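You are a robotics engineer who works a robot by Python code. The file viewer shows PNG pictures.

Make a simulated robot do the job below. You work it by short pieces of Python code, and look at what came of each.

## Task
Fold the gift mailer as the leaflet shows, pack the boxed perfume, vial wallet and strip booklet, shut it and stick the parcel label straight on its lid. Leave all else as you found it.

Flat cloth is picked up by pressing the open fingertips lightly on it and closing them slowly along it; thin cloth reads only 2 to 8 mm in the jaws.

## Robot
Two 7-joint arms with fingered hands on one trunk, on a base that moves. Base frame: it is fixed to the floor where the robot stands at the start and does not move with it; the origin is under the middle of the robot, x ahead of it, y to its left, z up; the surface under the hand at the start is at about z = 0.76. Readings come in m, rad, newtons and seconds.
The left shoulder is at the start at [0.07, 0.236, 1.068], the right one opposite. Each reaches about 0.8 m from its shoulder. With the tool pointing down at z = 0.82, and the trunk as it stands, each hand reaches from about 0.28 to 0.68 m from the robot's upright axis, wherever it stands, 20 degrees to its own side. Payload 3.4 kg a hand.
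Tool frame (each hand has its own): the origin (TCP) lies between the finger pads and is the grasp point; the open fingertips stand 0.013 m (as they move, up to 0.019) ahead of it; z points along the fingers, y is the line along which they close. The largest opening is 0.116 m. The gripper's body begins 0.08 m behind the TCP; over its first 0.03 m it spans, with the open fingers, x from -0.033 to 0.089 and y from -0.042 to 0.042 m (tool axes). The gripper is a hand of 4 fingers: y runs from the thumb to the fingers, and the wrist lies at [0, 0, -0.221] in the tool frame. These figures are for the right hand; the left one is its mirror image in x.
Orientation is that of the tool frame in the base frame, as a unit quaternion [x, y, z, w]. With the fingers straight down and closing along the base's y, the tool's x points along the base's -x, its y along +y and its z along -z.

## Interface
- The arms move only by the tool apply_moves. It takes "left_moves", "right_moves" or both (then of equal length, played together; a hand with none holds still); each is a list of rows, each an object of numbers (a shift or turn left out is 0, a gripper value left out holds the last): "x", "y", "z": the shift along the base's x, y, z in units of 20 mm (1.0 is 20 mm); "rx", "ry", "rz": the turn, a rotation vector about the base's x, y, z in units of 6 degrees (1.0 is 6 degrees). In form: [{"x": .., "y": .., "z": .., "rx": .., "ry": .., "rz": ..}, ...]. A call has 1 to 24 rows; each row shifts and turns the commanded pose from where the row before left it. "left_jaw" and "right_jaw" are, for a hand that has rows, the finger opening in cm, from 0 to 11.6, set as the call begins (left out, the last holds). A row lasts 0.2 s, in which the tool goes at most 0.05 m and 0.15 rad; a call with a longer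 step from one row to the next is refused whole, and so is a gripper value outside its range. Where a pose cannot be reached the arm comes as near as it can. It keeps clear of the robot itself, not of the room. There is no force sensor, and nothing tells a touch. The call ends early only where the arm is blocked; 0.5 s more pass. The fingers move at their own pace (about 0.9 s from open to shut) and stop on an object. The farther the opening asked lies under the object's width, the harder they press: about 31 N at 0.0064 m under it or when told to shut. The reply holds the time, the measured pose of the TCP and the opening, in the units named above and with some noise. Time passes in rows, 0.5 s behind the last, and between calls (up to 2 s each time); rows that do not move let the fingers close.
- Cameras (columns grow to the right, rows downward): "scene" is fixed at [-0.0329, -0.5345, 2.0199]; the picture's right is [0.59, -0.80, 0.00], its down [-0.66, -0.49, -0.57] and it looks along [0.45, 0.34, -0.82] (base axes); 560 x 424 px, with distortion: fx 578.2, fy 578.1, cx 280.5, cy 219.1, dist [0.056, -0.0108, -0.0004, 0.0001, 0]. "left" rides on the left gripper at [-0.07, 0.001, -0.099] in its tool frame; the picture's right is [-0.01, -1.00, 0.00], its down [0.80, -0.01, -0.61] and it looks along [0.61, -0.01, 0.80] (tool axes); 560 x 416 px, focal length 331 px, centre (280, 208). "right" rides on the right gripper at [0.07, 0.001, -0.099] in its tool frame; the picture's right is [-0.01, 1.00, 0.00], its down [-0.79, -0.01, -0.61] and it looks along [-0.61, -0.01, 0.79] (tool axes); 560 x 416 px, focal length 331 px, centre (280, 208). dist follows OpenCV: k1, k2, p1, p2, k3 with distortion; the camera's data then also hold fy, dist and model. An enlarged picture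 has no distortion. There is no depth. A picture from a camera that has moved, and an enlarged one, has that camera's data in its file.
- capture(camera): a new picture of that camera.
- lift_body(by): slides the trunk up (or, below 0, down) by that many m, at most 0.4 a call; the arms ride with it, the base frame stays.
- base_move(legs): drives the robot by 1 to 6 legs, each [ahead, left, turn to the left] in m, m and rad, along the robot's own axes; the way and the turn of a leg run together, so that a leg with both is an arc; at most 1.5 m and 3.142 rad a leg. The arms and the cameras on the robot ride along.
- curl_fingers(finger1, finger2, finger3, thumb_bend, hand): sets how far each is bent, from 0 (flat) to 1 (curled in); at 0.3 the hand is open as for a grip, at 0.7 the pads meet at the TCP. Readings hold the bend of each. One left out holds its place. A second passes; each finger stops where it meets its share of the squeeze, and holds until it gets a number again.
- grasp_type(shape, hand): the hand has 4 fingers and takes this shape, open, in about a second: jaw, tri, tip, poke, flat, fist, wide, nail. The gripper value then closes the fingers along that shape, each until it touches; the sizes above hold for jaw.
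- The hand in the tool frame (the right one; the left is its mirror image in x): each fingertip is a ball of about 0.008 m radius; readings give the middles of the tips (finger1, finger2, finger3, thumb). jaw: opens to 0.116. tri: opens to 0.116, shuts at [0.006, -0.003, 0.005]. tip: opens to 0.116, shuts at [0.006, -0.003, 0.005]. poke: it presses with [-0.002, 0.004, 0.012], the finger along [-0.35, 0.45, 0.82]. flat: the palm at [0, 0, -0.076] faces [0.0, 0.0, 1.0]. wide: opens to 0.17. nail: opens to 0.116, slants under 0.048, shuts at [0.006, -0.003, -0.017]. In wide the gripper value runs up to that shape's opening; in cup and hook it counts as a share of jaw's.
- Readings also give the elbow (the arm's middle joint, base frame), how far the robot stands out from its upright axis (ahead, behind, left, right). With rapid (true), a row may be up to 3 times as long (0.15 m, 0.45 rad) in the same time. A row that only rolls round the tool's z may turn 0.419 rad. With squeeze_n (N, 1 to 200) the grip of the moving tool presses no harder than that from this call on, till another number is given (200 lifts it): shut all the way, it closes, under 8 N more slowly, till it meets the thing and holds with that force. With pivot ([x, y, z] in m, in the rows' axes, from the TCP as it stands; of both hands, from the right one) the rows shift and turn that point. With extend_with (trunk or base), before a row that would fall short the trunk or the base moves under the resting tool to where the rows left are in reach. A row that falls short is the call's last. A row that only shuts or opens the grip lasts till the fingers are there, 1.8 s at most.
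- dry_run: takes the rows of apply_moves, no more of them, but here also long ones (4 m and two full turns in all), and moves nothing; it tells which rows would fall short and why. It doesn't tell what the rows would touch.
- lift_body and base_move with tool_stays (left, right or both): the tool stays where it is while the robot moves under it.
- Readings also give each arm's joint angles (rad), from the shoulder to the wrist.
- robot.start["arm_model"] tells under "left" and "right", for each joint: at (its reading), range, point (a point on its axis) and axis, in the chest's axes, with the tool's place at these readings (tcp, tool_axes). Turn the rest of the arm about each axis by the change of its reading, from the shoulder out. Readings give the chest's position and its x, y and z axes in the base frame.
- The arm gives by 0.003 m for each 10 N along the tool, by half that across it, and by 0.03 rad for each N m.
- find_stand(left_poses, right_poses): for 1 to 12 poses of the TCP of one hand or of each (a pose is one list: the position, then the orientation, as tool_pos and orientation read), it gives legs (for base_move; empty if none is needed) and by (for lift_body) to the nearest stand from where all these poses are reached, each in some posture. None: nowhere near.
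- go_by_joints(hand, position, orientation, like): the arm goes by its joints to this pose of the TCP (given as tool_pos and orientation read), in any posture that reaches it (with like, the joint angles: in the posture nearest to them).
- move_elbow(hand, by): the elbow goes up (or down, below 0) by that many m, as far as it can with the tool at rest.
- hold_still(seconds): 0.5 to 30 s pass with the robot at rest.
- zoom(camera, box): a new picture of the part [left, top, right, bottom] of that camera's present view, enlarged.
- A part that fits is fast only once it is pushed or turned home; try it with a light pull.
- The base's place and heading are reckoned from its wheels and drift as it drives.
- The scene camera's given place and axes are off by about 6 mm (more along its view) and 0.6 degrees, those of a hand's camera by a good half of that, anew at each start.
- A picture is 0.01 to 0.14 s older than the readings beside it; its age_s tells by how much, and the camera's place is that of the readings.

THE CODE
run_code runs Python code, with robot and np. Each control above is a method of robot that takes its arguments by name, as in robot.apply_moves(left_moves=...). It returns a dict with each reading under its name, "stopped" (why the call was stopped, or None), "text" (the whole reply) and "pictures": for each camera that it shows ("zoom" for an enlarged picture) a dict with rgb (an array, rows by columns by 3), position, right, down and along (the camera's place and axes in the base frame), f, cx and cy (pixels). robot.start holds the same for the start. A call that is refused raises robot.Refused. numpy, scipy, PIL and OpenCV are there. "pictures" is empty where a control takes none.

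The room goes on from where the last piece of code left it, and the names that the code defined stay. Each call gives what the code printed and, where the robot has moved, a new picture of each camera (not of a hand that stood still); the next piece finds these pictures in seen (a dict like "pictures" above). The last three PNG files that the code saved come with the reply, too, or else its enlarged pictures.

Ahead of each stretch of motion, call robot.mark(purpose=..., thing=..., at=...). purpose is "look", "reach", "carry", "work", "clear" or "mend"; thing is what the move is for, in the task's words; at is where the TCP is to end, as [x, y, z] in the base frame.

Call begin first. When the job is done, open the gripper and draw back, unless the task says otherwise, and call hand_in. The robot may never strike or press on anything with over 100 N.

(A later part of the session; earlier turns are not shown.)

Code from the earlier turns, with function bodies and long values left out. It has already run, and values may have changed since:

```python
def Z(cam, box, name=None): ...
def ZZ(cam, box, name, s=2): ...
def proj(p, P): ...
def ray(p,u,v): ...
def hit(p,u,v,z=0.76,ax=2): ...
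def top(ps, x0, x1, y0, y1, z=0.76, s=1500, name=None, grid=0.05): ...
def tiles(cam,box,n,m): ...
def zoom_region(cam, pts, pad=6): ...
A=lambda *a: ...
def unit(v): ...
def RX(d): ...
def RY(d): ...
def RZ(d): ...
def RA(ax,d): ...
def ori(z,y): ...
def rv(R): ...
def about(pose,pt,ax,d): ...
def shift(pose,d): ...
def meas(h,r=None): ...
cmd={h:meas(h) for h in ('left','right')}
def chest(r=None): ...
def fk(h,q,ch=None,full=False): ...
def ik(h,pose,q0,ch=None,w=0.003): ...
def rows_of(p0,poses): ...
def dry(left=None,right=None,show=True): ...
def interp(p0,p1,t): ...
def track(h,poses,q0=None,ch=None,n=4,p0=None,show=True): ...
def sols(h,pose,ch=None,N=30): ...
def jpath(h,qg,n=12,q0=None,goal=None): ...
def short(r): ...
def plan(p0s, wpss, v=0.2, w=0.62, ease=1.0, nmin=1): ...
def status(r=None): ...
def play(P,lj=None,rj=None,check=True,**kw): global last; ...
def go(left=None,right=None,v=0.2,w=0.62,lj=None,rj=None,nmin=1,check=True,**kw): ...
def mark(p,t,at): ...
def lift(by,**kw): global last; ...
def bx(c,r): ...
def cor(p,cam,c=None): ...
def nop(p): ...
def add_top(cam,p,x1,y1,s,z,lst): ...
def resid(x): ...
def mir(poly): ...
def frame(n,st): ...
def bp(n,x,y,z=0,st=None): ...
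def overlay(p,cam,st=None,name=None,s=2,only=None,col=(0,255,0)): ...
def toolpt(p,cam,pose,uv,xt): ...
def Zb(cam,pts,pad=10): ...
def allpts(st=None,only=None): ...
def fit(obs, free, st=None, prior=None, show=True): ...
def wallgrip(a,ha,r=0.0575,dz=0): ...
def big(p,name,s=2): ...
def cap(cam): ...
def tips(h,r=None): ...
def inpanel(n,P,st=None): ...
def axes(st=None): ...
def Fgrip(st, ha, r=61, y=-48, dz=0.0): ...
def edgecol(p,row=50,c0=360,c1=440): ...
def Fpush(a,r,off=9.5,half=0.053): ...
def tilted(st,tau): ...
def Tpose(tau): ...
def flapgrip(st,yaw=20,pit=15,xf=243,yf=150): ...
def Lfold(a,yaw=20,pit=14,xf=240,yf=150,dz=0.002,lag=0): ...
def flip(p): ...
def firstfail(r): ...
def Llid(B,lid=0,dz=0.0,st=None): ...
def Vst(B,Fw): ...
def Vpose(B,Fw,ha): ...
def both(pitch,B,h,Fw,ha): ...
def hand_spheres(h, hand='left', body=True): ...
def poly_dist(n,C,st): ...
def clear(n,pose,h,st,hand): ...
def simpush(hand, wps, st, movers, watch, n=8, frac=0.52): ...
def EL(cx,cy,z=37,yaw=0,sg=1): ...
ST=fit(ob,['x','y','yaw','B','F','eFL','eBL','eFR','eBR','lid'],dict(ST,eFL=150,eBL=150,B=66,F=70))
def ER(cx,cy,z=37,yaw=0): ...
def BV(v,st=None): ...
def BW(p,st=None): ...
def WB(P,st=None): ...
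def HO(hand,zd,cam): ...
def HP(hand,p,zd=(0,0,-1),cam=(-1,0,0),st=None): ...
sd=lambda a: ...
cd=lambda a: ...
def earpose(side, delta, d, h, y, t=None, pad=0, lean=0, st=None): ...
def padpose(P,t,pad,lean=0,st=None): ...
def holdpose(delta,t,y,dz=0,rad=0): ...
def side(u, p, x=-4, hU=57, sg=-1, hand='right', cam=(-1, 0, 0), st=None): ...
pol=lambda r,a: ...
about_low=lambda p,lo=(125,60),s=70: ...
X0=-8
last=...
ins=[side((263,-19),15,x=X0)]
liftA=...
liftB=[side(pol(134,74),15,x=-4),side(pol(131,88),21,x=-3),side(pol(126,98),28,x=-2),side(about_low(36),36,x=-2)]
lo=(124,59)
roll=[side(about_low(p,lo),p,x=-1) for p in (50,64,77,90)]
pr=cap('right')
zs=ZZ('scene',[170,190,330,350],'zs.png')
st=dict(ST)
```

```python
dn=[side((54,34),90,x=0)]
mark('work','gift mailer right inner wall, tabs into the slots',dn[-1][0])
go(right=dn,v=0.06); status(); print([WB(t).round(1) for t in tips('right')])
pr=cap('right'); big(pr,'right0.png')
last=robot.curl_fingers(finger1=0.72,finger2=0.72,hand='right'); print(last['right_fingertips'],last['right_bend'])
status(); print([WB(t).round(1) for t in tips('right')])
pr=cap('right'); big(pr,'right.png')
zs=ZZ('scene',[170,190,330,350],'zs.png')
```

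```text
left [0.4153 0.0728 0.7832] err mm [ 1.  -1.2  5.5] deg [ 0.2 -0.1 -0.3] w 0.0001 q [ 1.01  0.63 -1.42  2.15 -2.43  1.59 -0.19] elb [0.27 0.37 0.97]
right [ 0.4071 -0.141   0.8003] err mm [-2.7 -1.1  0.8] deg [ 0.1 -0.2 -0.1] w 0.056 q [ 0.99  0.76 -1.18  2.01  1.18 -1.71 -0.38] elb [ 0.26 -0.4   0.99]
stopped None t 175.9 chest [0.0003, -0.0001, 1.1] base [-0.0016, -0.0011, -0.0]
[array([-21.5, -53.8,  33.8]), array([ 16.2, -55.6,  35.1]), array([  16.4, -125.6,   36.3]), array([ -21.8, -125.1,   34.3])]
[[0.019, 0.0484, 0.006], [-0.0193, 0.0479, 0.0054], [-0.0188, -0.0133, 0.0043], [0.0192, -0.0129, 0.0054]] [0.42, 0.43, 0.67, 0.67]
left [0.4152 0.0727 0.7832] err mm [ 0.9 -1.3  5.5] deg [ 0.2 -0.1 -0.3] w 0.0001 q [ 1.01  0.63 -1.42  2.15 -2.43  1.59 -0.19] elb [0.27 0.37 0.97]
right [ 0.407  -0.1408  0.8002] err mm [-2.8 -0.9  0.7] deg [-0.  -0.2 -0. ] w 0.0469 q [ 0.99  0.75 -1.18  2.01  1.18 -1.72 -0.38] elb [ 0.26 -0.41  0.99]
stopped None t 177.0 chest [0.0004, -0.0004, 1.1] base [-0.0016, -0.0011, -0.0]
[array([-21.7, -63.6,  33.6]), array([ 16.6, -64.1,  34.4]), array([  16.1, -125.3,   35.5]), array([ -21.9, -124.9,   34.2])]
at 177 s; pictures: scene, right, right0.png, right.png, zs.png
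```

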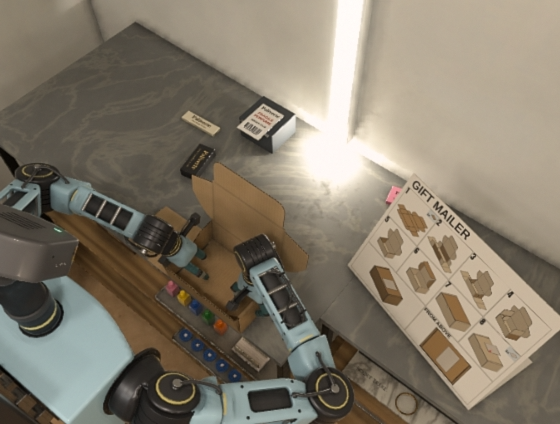

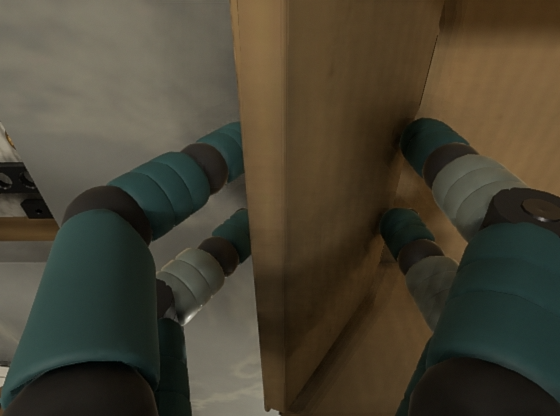

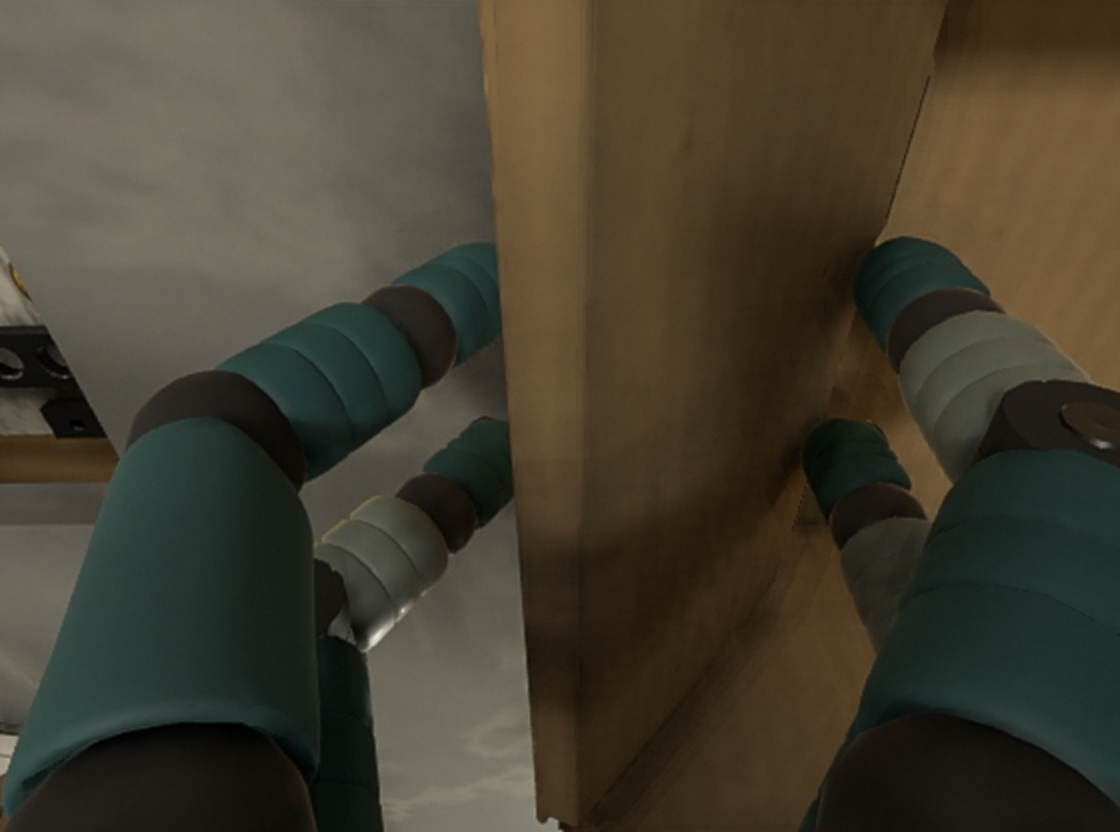

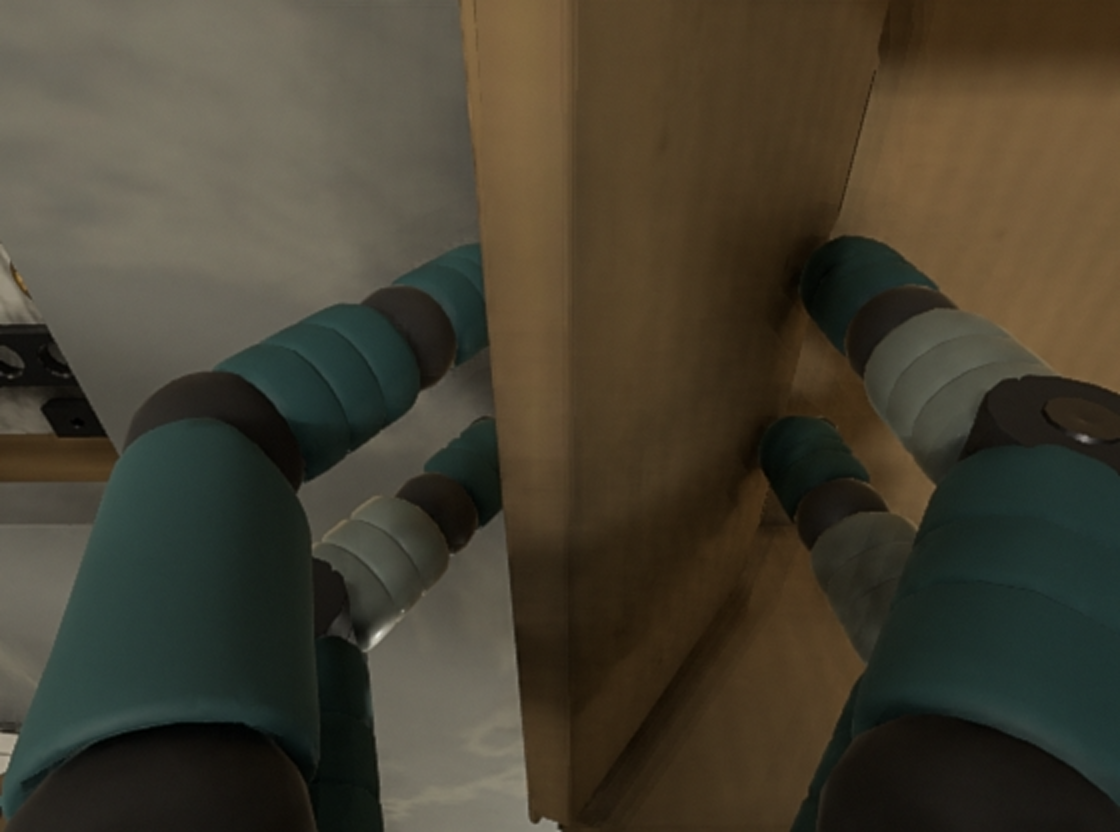

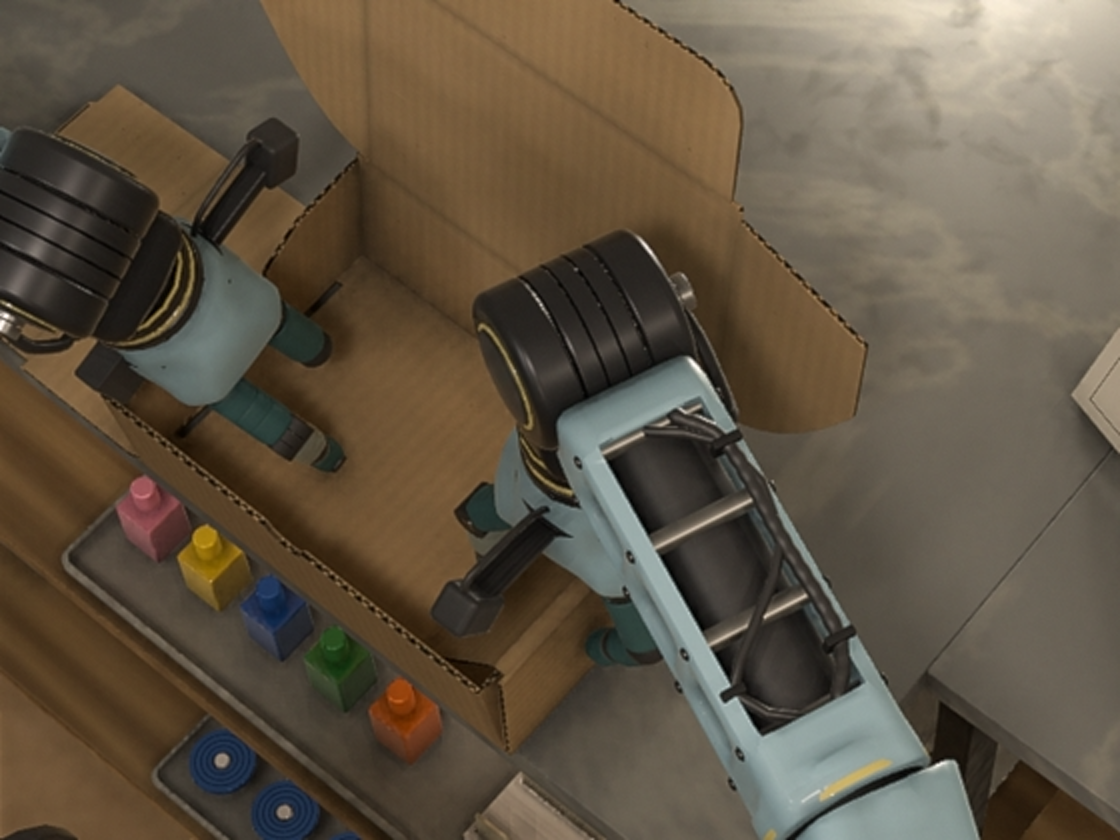

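```python
last=robot.hold_still(seconds=1.5); print(last['right_fingertips'],last['right_bend'])
status(); print([WB(t).round(1) for t in tips('right')])
pr=cap('right'); big(pr,'right.png')
```

```text
[[0.019, 0.0484, 0.006], [-0.0193, 0.0479, 0.0054], [-0.0188, -0.0133, 0.0043], [0.0192, -0.0129, 0.0054]] [0.42, 0.42, 0.67, 0.66]
left [0.4152 0.0727 0.7832] err mm [ 0.9 -1.3  5.5] deg [ 0.2 -0.1 -0.3] w 0.0001 q [ 1.01  0.63 -1.42  2.15 -2.43  1.59 -0.19] elb [0.27 0.37 0.97]
right [ 0.4072 -0.1408  0.8002] err mm [-2.6 -0.9  0.7] deg [-0.  -0.2 -0. ] w 0.0468 q [ 0.99  0.75 -1.18  2.01  1.18 -1.71 -0.38] elb [ 0.26 -0.41  0.99]
stopped None t 178.5 chest [0.0002, -0.0004, 1.1] base [-0.0016, -0.0011, -0.0]
[array([-21.5, -63.6,  33.6]), array([ 16.8, -64.1,  34.4]), array([  16.3, -125.3,   35.5]), array([ -21.7, -124.9,   34.2])]
at 179 s; pictures: scene, right.png
```

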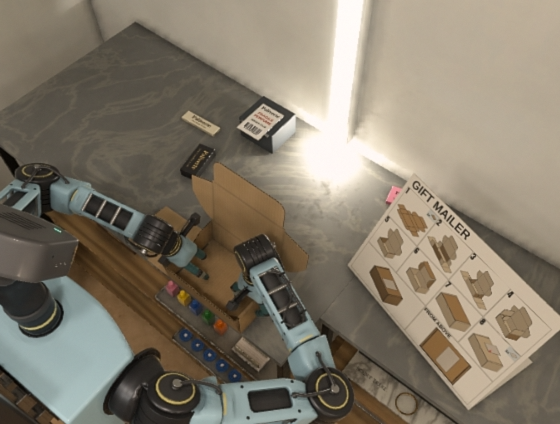

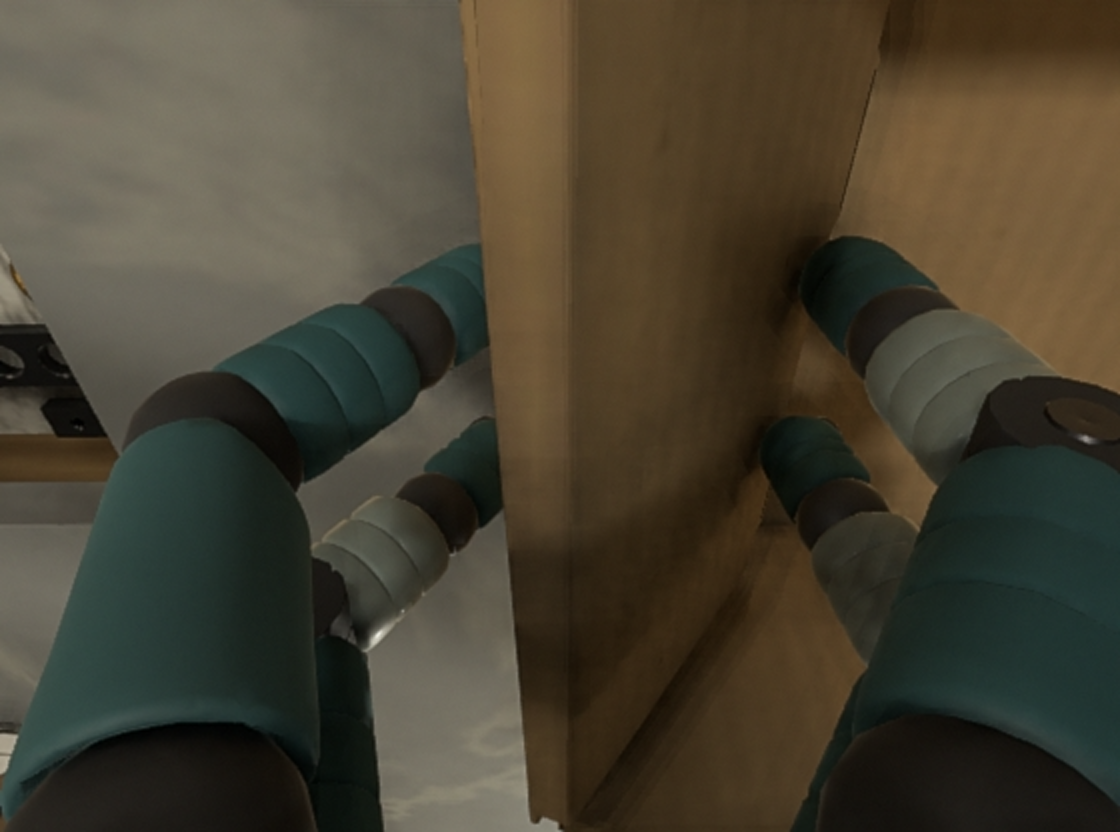

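```python
last=robot.curl_fingers(finger1=0.76,finger2=0.76,finger3=0.69,thumb_bend=0.69,hand='right'); print(last['right_fingertips'],last['right_bend']); print(last['text'][:600])
status(); print([WB(t).round(1) for t in tips('right')])
pr=cap('right'); big(pr,'right.png')
```

```text
[[0.0183, 0.035, 0.0058], [-0.0192, 0.0355, 0.0062], [-0.0189, -0.0107, 0.0053], [0.0191, -0.0104, 0.0058]] [0.51, 0.51, 0.68, 0.69]
clock: 179.9
left_tool_pos: [0.4151, 0.0724, 0.7833]
left_orientation: [0.027, 0.981, -0.003, 0.19]
left_width: 0.0002
left_shape: fingers
left_bend: [0.67, 0.58, 0.38, 0.73]
left_fingertips: [[-0.0189, 0.0129, 0.002], [0.0194, 0.0259, 0.0034], [0.0187, -0.055, 0.0055], [-0.0186, -0.0026, 0.0021]]
left_joint angles: [1.007, 0.634, -1.415, 2.152, -2.429, 1.592, -0.187]
left_elbow: [0.2726, 0.3739, 0.9744]
right_tool_pos: [0.4073, -0.1415, 0.8002]
right_orientation: [0.023, 1.0, 0.0, 0.003]
right_width: 0.0314
right_shape: fingers
right_bend: [0.51, 0.51, 0.68, 0.69]
right_fingertips: [[0.0183, 
left [0.4151 0.0724 0.7833] err mm [ 0.8 -1.6  5.6] deg [ 0.2 -0.2 -0.3] w 0.0002 q [ 1.01  0.63 -1.42  2.15 -2.43  1.59 -0.19] elb [0.27 0.37 0.97]
right [ 0.4073 -0.1415  0.8002] err mm [-2.5 -1.6  0.7] deg [-0.  -0.3 -0. ] w 0.0314 q [ 0.99  0.75 -1.18  2.01  1.18 -1.71 -0.38] elb [ 0.26 -0.41  0.99]
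stopped None t 179.9 chest [0.0015, -0.0012, 1.0985] base [-0.0016, -0.0011, -0.0]
[array([-20.6, -77.7,  33.8]), array([ 16.9, -77.2,  33.6]), array([  16.5, -123.4,   34.5]), array([ -21.4, -123.1,   33.8])]
at 180 s; pictures: scene, right, right.png
```

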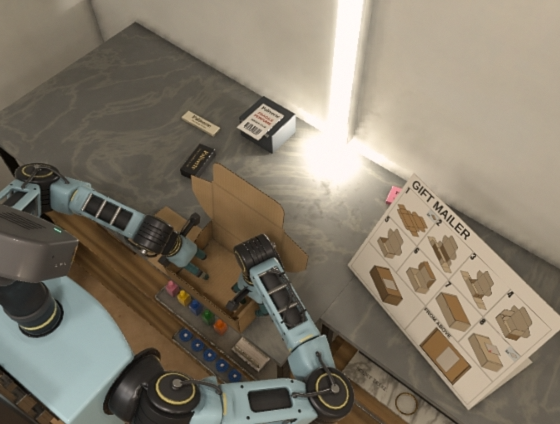

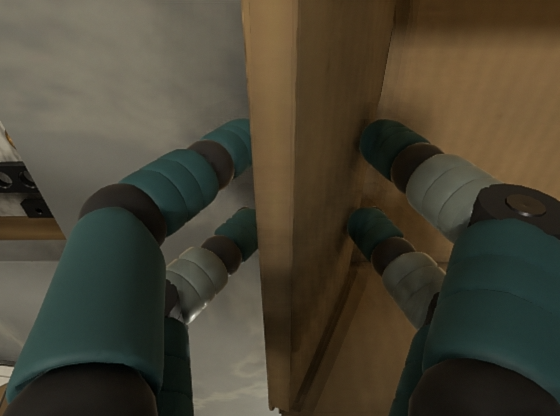

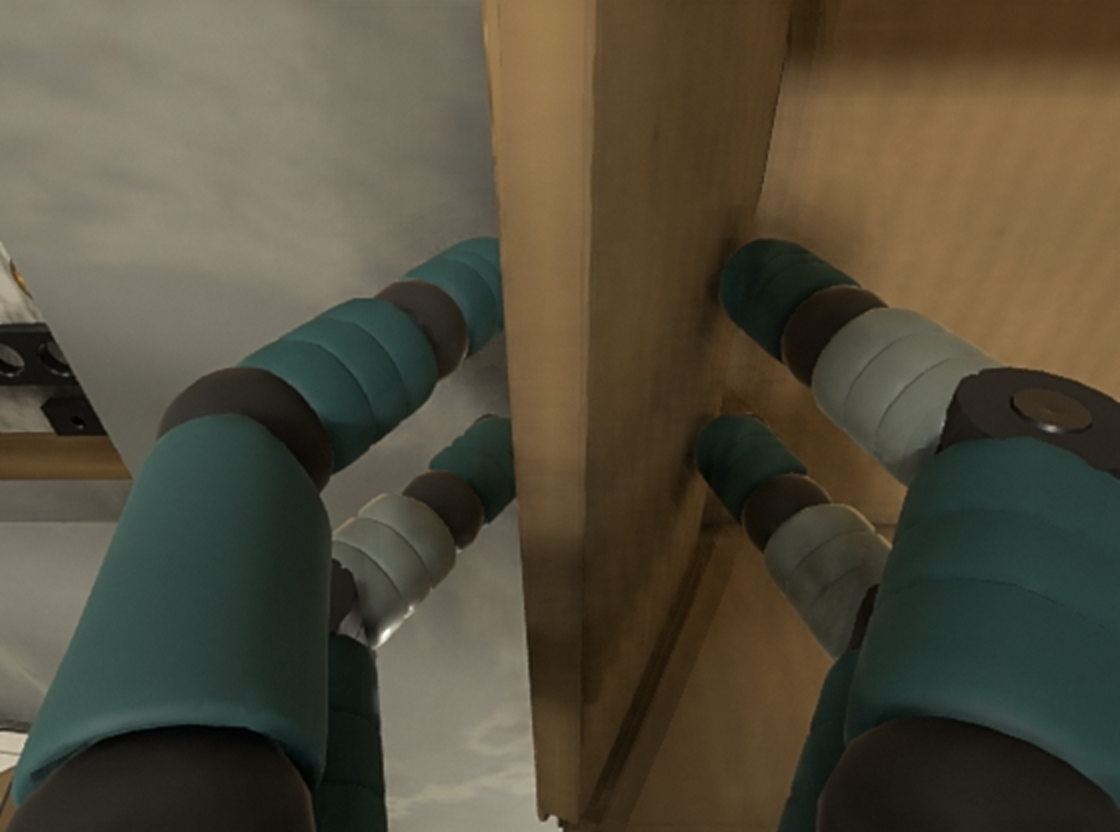

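```python
go(right=[cmd['right']],rj=0,nmin=2,squeeze_n=30); print(last['right_fingertips'],last['right_bend'])
status(); print([WB(t).round(1) for t in tips('right')])
pr=cap('right'); big(pr,'right.png')
zs=ZZ('scene',[170,190,330,350],'zs.png')
```

```text
[[0.0188, 0.0163, 0.0021], [-0.0188, 0.0168, 0.0027], [-0.0188, -0.0019, 0.0022], [0.0191, -0.002, 0.004]] [0.65, 0.65, 0.73, 0.7]
left [0.4154 0.0708 0.7849] err mm [ 1.1 -3.2  7.2] deg [-0.1  0.  -0.5] w 0.0 q [ 1.    0.64 -1.41  2.15 -2.42  1.58 -0.19] elb [0.27 0.38 0.98]
right [ 0.4094 -0.1448  0.7986] err mm [-0.4 -4.9 -0.9] deg [-0.3 -0.1 -0. ] w 0.0048 q [ 0.99  0.76 -1.18  2.01  1.18 -1.72 -0.38] elb [ 0.26 -0.41  0.99]
stopped None t 181.1 chest [0.001, -0.0023, 1.0989] base [-0.0016, -0.0012, -0.0]
[array([-18.9, -99.6,  35.9]), array([ 18.7, -99.2,  35.3]), array([  18.7, -117.8,   36. ]), array([ -19.2, -117.9,   34.1])]
at 181 s; pictures: scene, right, right.png, zs.png
```

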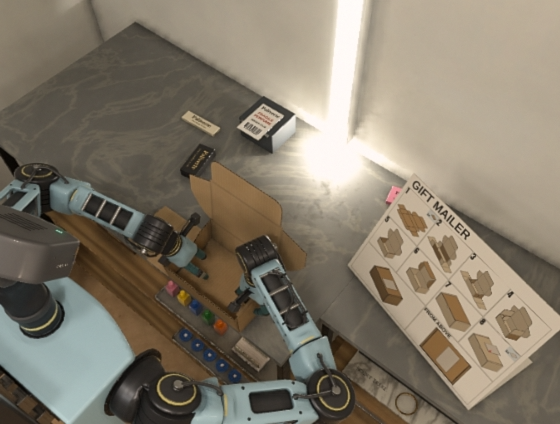

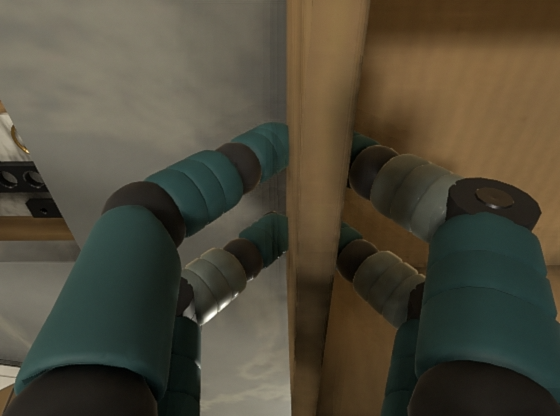

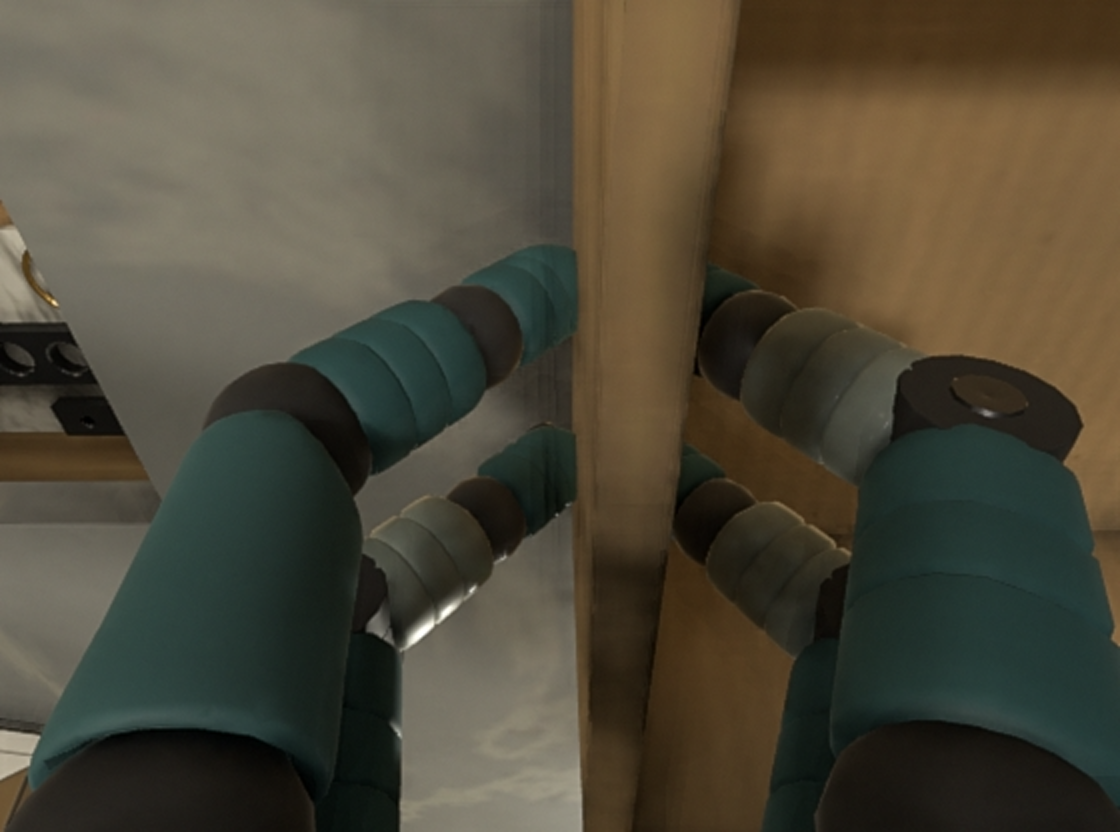

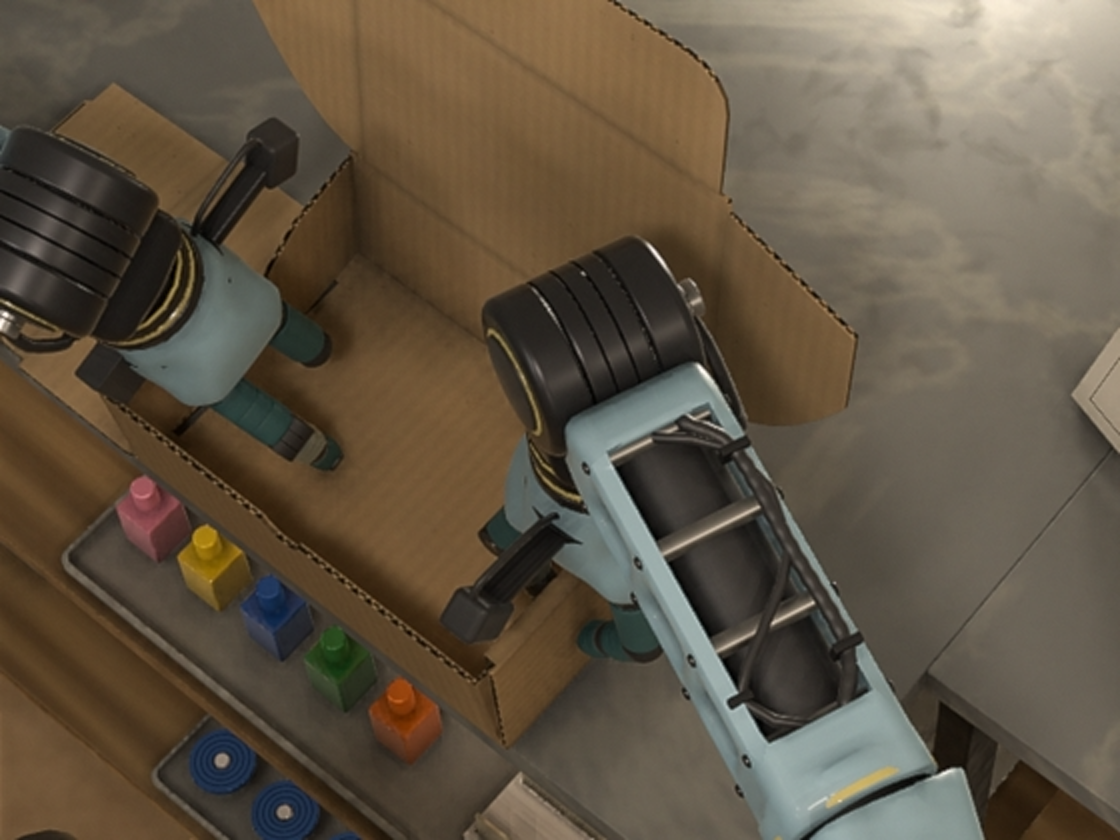

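```python
go(right=[cmd['right']],rj=3.6,nmin=2); print(last['right_fingertips'],last['right_bend'])
status(); print([WB(t).round(1) for t in tips('right')])
pr=cap('right'); big(pr,'right.png')
zs=ZZ('scene',[170,190,330,350],'zs.png')
```

```text
[[0.0184, 0.0272, 0.0048], [-0.0186, 0.0273, 0.0038], [-0.0184, -0.0259, 0.0052], [0.0185, -0.0257, 0.0047]] [0.57, 0.57, 0.57, 0.58]
left [0.4144 0.0721 0.7824] err mm [ 0.1 -1.9  4.7] deg [ 0.2 -0.1 -0.3] w 0.0 q [ 1.01  0.63 -1.42  2.15 -2.43  1.59 -0.19] elb [0.27 0.38 0.98]
right [ 0.409  -0.1394  0.8003] err mm [-0.8  0.5  0.8] deg [-0.  -0.2  0.1] w 0.0366 q [ 0.99  0.75 -1.18  2.01  1.18 -1.72 -0.38] elb [ 0.26 -0.4   0.99]
stopped None t 184.1 chest [0.0019, -0.0005, 1.0988] base [-0.0016, -0.0011, -0.0]
[array([-19.2, -83.4,  34.9]), array([ 17.8, -83.2,  36.1]), array([  17.7, -136.4,   34.7]), array([ -19.2, -136.3,   35. ])]
at 184 s; pictures: scene, right, right.png, zs.png
```

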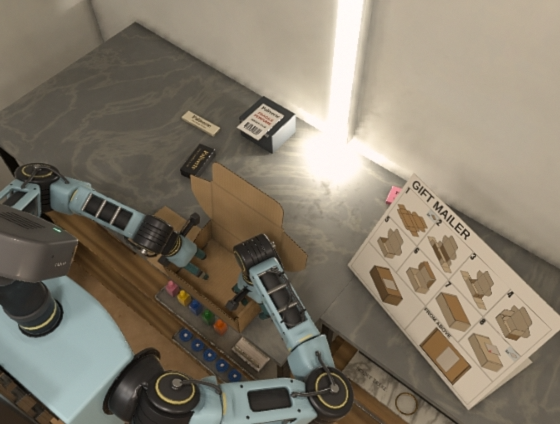

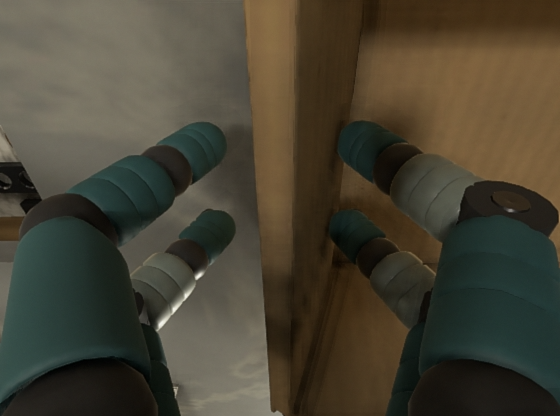

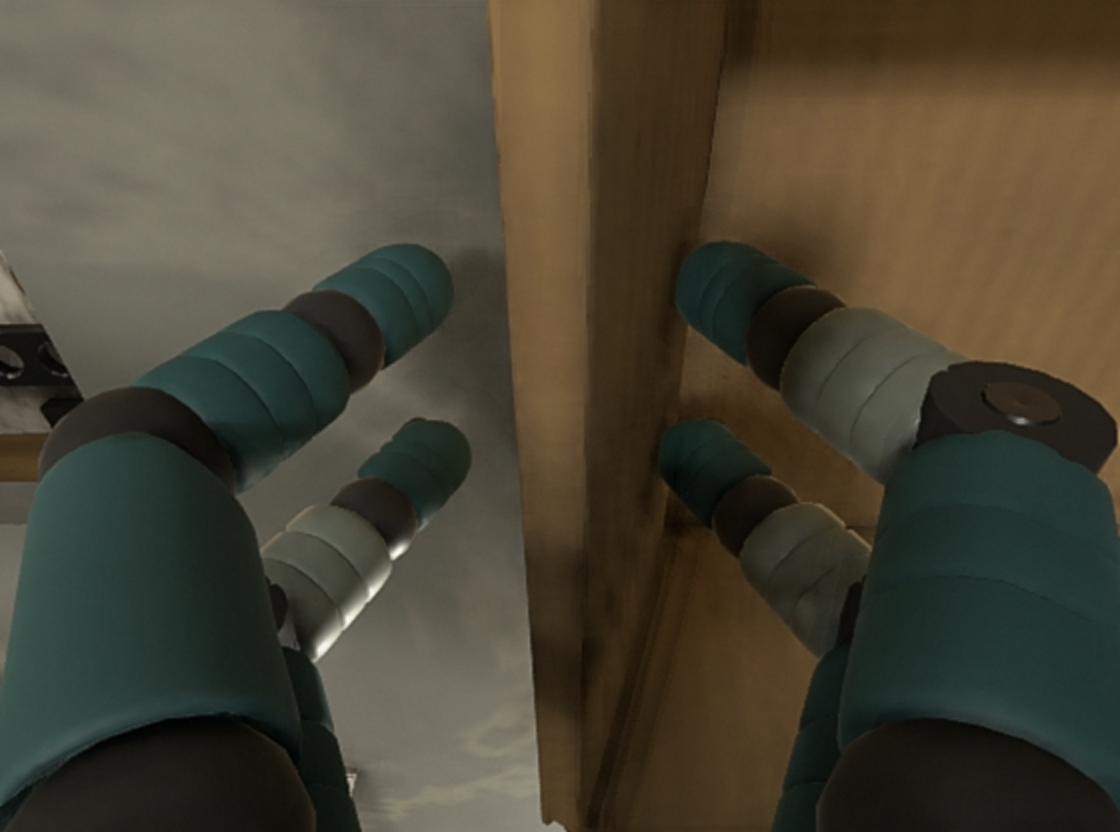

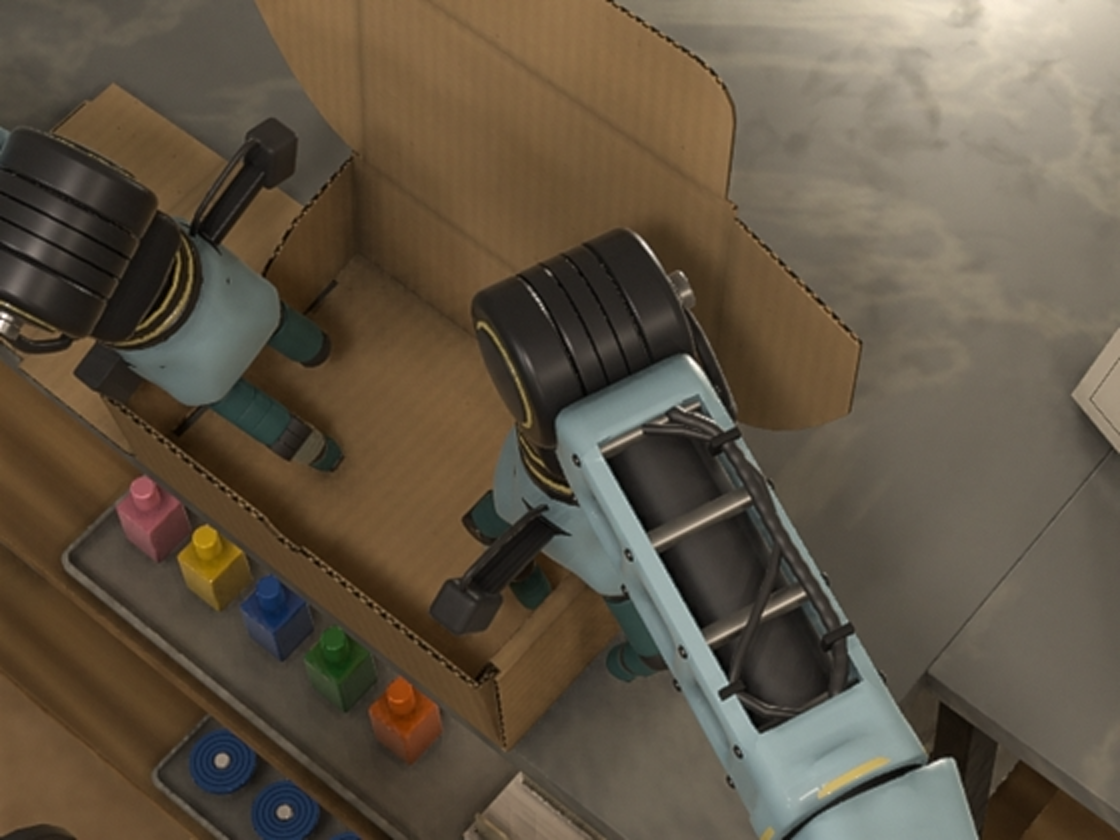

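```python
z1=ZZ('right',[290,0,430,105],'z1.png')
z2=ZZ('right',[220,300,370,416],'z2.png')
z3=ZZ('scene',[220,290,270,340],'z3.png')
```

```text
at 184 s; pictures: z1.png, z2.png, z3.png
```

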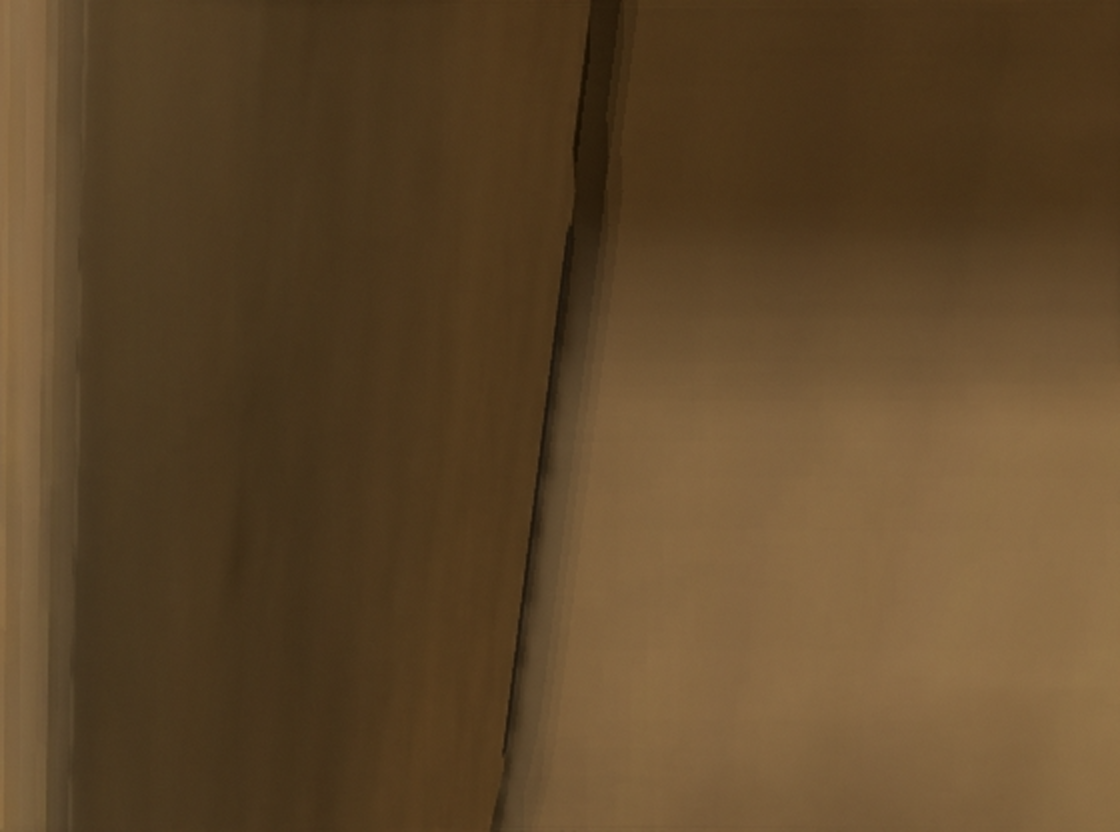

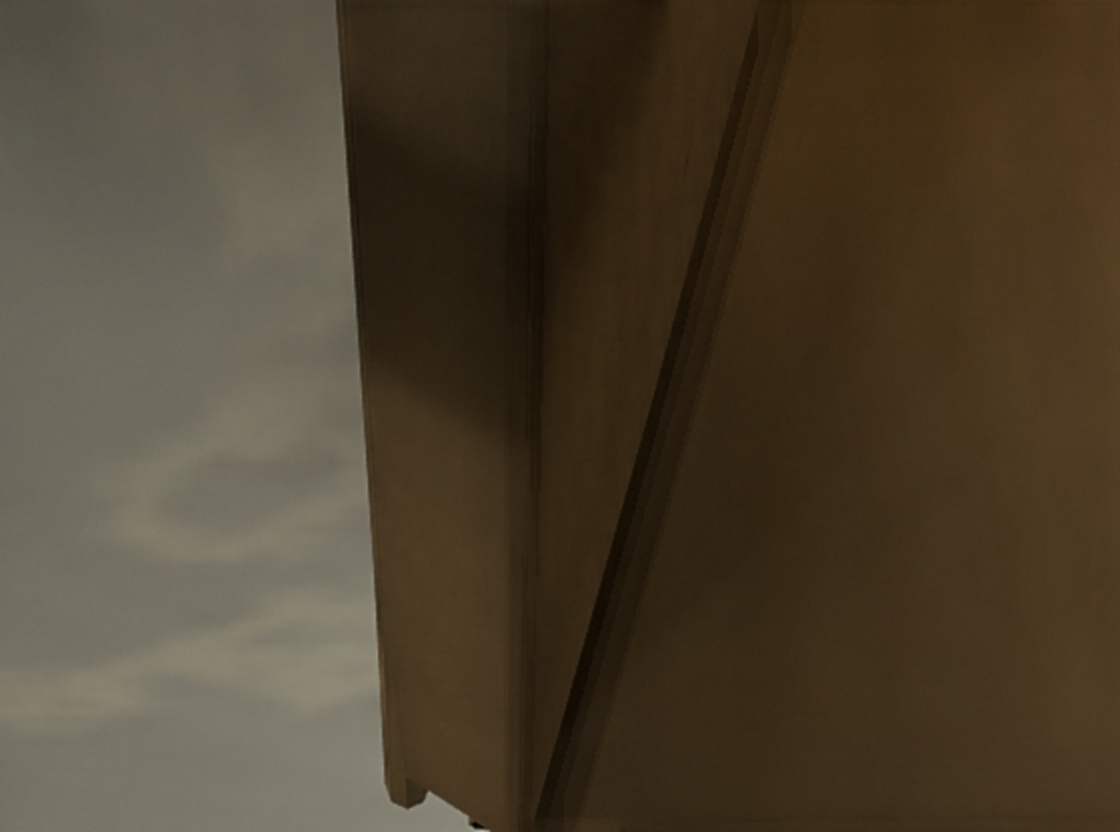

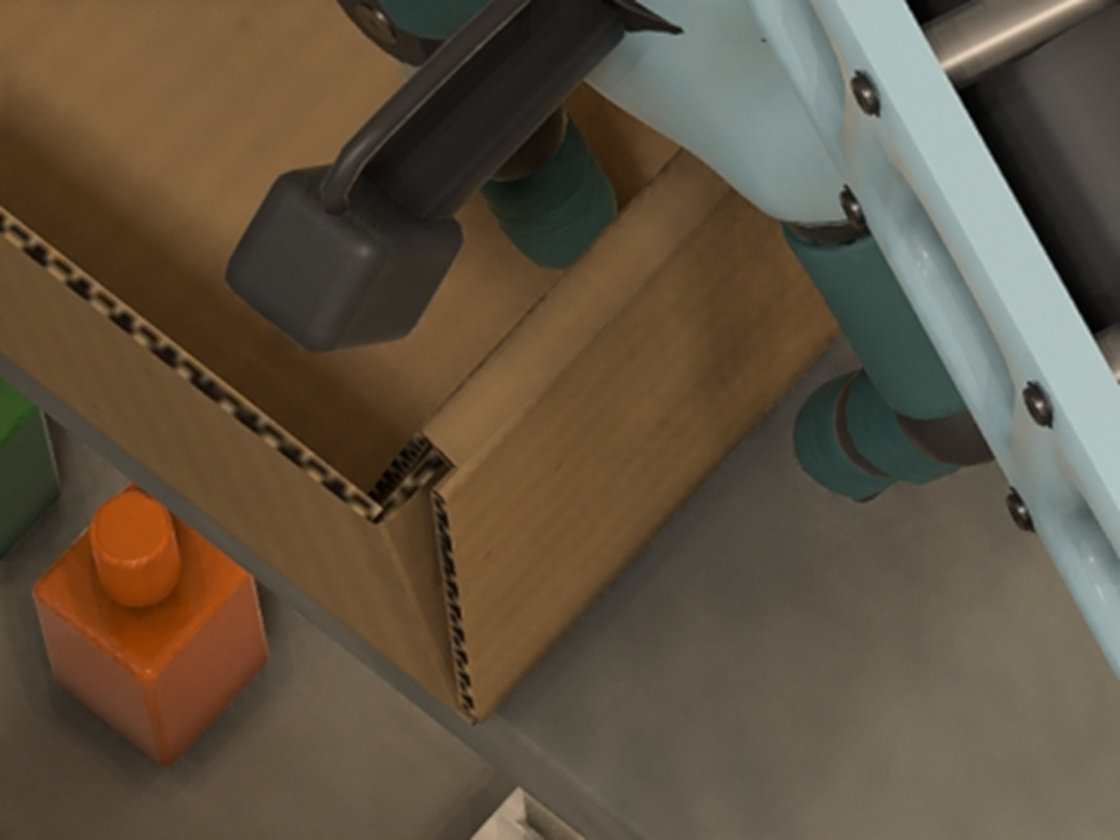

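```python
mark('work','gift mailer right inner wall, tabs into the slots',cmd['right'][0]+np.array([0,0,-0.014]))
last=robot.curl_fingers(finger1=0.685,finger2=0.685,finger3=0.675,thumb_bend=0.675,hand='right'); print(last['right_fingertips'],last['right_bend'])
print([WB(t).round(1) for t in tips('right')])
pr=cap('right'); big(pr,'right.png')
```

```text
[[0.019, 0.0174, 0.0058], [-0.0186, 0.0162, 0.0083], [-0.0199, -0.0127, 0.0051], [0.0189, -0.0119, 0.0049]] [0.63, 0.63, 0.67, 0.67]
[array([-19.7, -93.1,  33.9]), array([ 17.9, -94.4,  31.6]), array([  19.1, -123.3,   34.8]), array([ -19.7, -122.4,   34.8])]
at 185 s; pictures: scene, right, right.png
```

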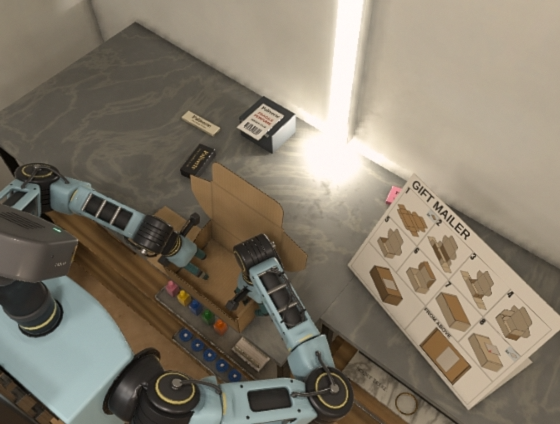

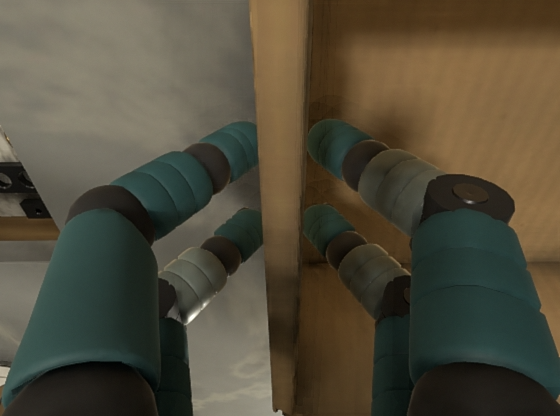

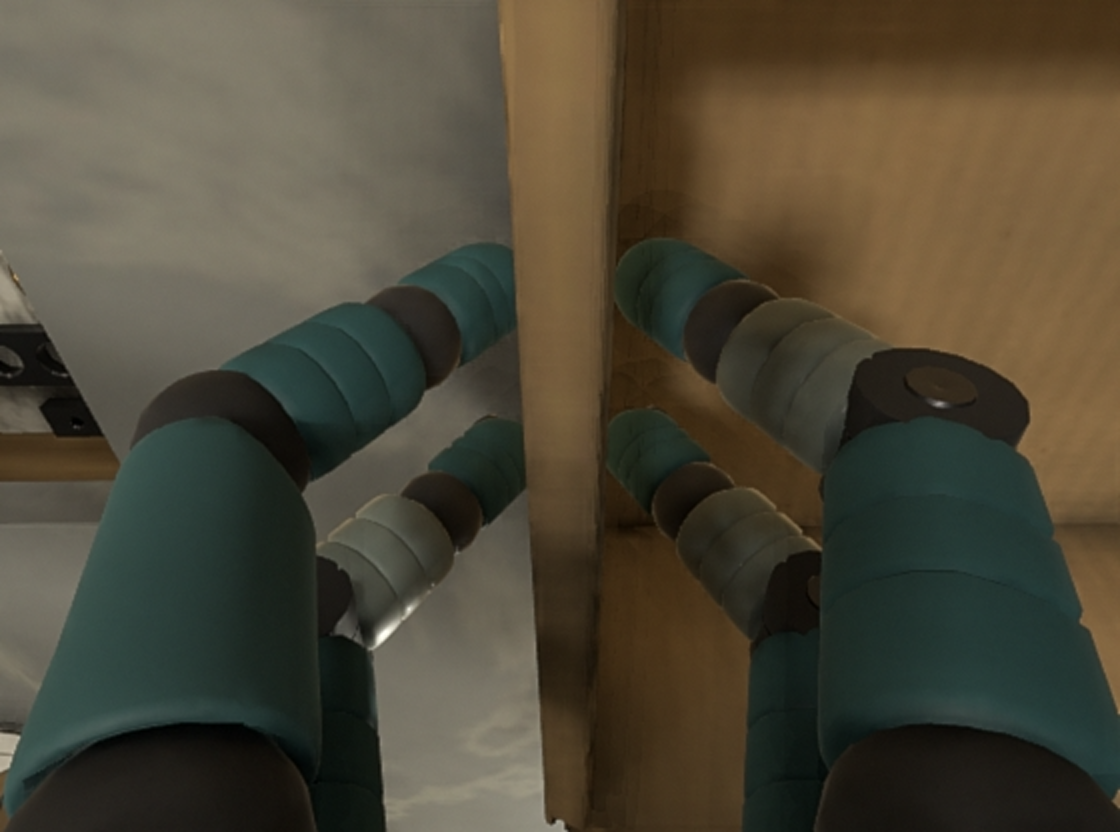

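```python
go(right=[shift(cmd['right'],np.array([0,0,-0.011]))],v=0.03); status(); print(last['right_fingertips'],last['right_bend'])
print([WB(t).round(1) for t in tips('right')])
pr=cap('right'); big(pr,'right0.png')
last=robot.curl_fingers(finger1=0.70,finger2=0.70,finger3=0.68,thumb_bend=0.68,hand='right'); print(last['right_fingertips'],last['right_bend'])
status();print([WB(t).round(1) for t in tips('right')])
pr=cap('right'); big(pr,'right.png')
z3=ZZ('scene',[220,290,270,340],'z3.png')
```

```text
left [0.4144 0.072  0.7823] err mm [ 0.1 -2.   4.6] deg [ 0.2 -0.1 -0.3] w 0.0 q [ 1.01  0.63 -1.42  2.15 -2.43  1.59 -0.19] elb [0.27 0.38 0.98]
right [ 0.4069 -0.1396  0.7895] err mm [-2.9  0.3  1. ] deg [-0.  -0.3 -0. ] w 0.0135 q [ 0.97  0.75 -1.19  2.    1.16 -1.69 -0.39] elb [ 0.25 -0.4   0.99]
stopped None t 186.4 chest [0.0018, -0.0005, 1.0988] base [-0.0016, -0.0011, -0.0]
[[0.0184, 0.0164, 0.0061], [-0.0194, 0.0145, 0.0083], [-0.0199, -0.0127, 0.0051], [0.0189, -0.0119, 0.0049]] [0.64, 0.64, 0.67, 0.67]
[array([-21.2, -94.4,  22.8]), array([ 16.6, -96.4,  20.8]), array([  17.1, -123.6,   24. ]), array([ -21.7, -122.7,   24. ])]
[[0.0183, 0.0089, 0.0056], [-0.0188, 0.0103, 0.0068], [-0.0199, -0.0127, 0.0051], [0.0189, -0.0119, 0.0049]] [0.69, 0.68, 0.67, 0.68]
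left [0.4143 0.0722 0.7822] err mm [ 0.  -1.8  4.5] deg [ 0.3 -0.1 -0.4] w 0.0 q [ 1.01  0.63 -1.42  2.15 -2.43  1.59 -0.19] elb [0.27 0.38 0.98]
right [ 0.4074 -0.1373  0.7882] err mm [-2.4  2.6 -0.3] deg [ 0.1 -0.2 -0. ] w 0.0059 q [ 0.97  0.75 -1.19  2.    1.16 -1.69 -0.38] elb [ 0.26 -0.4   0.98]
stopped None t 187.4 chest [0.0017, 0.0011, 1.099] base [-0.0016, -0.001, -0.0]
[array([-20.7, -99.6,  22. ]), array([ 16.4, -98.2,  21. ]), array([  17.4, -121.2,   22.7]), array([ -21.4, -120.4,   22.7])]
at 187 s; pictures: scene, right, right0.png, right.png, z3.png
```

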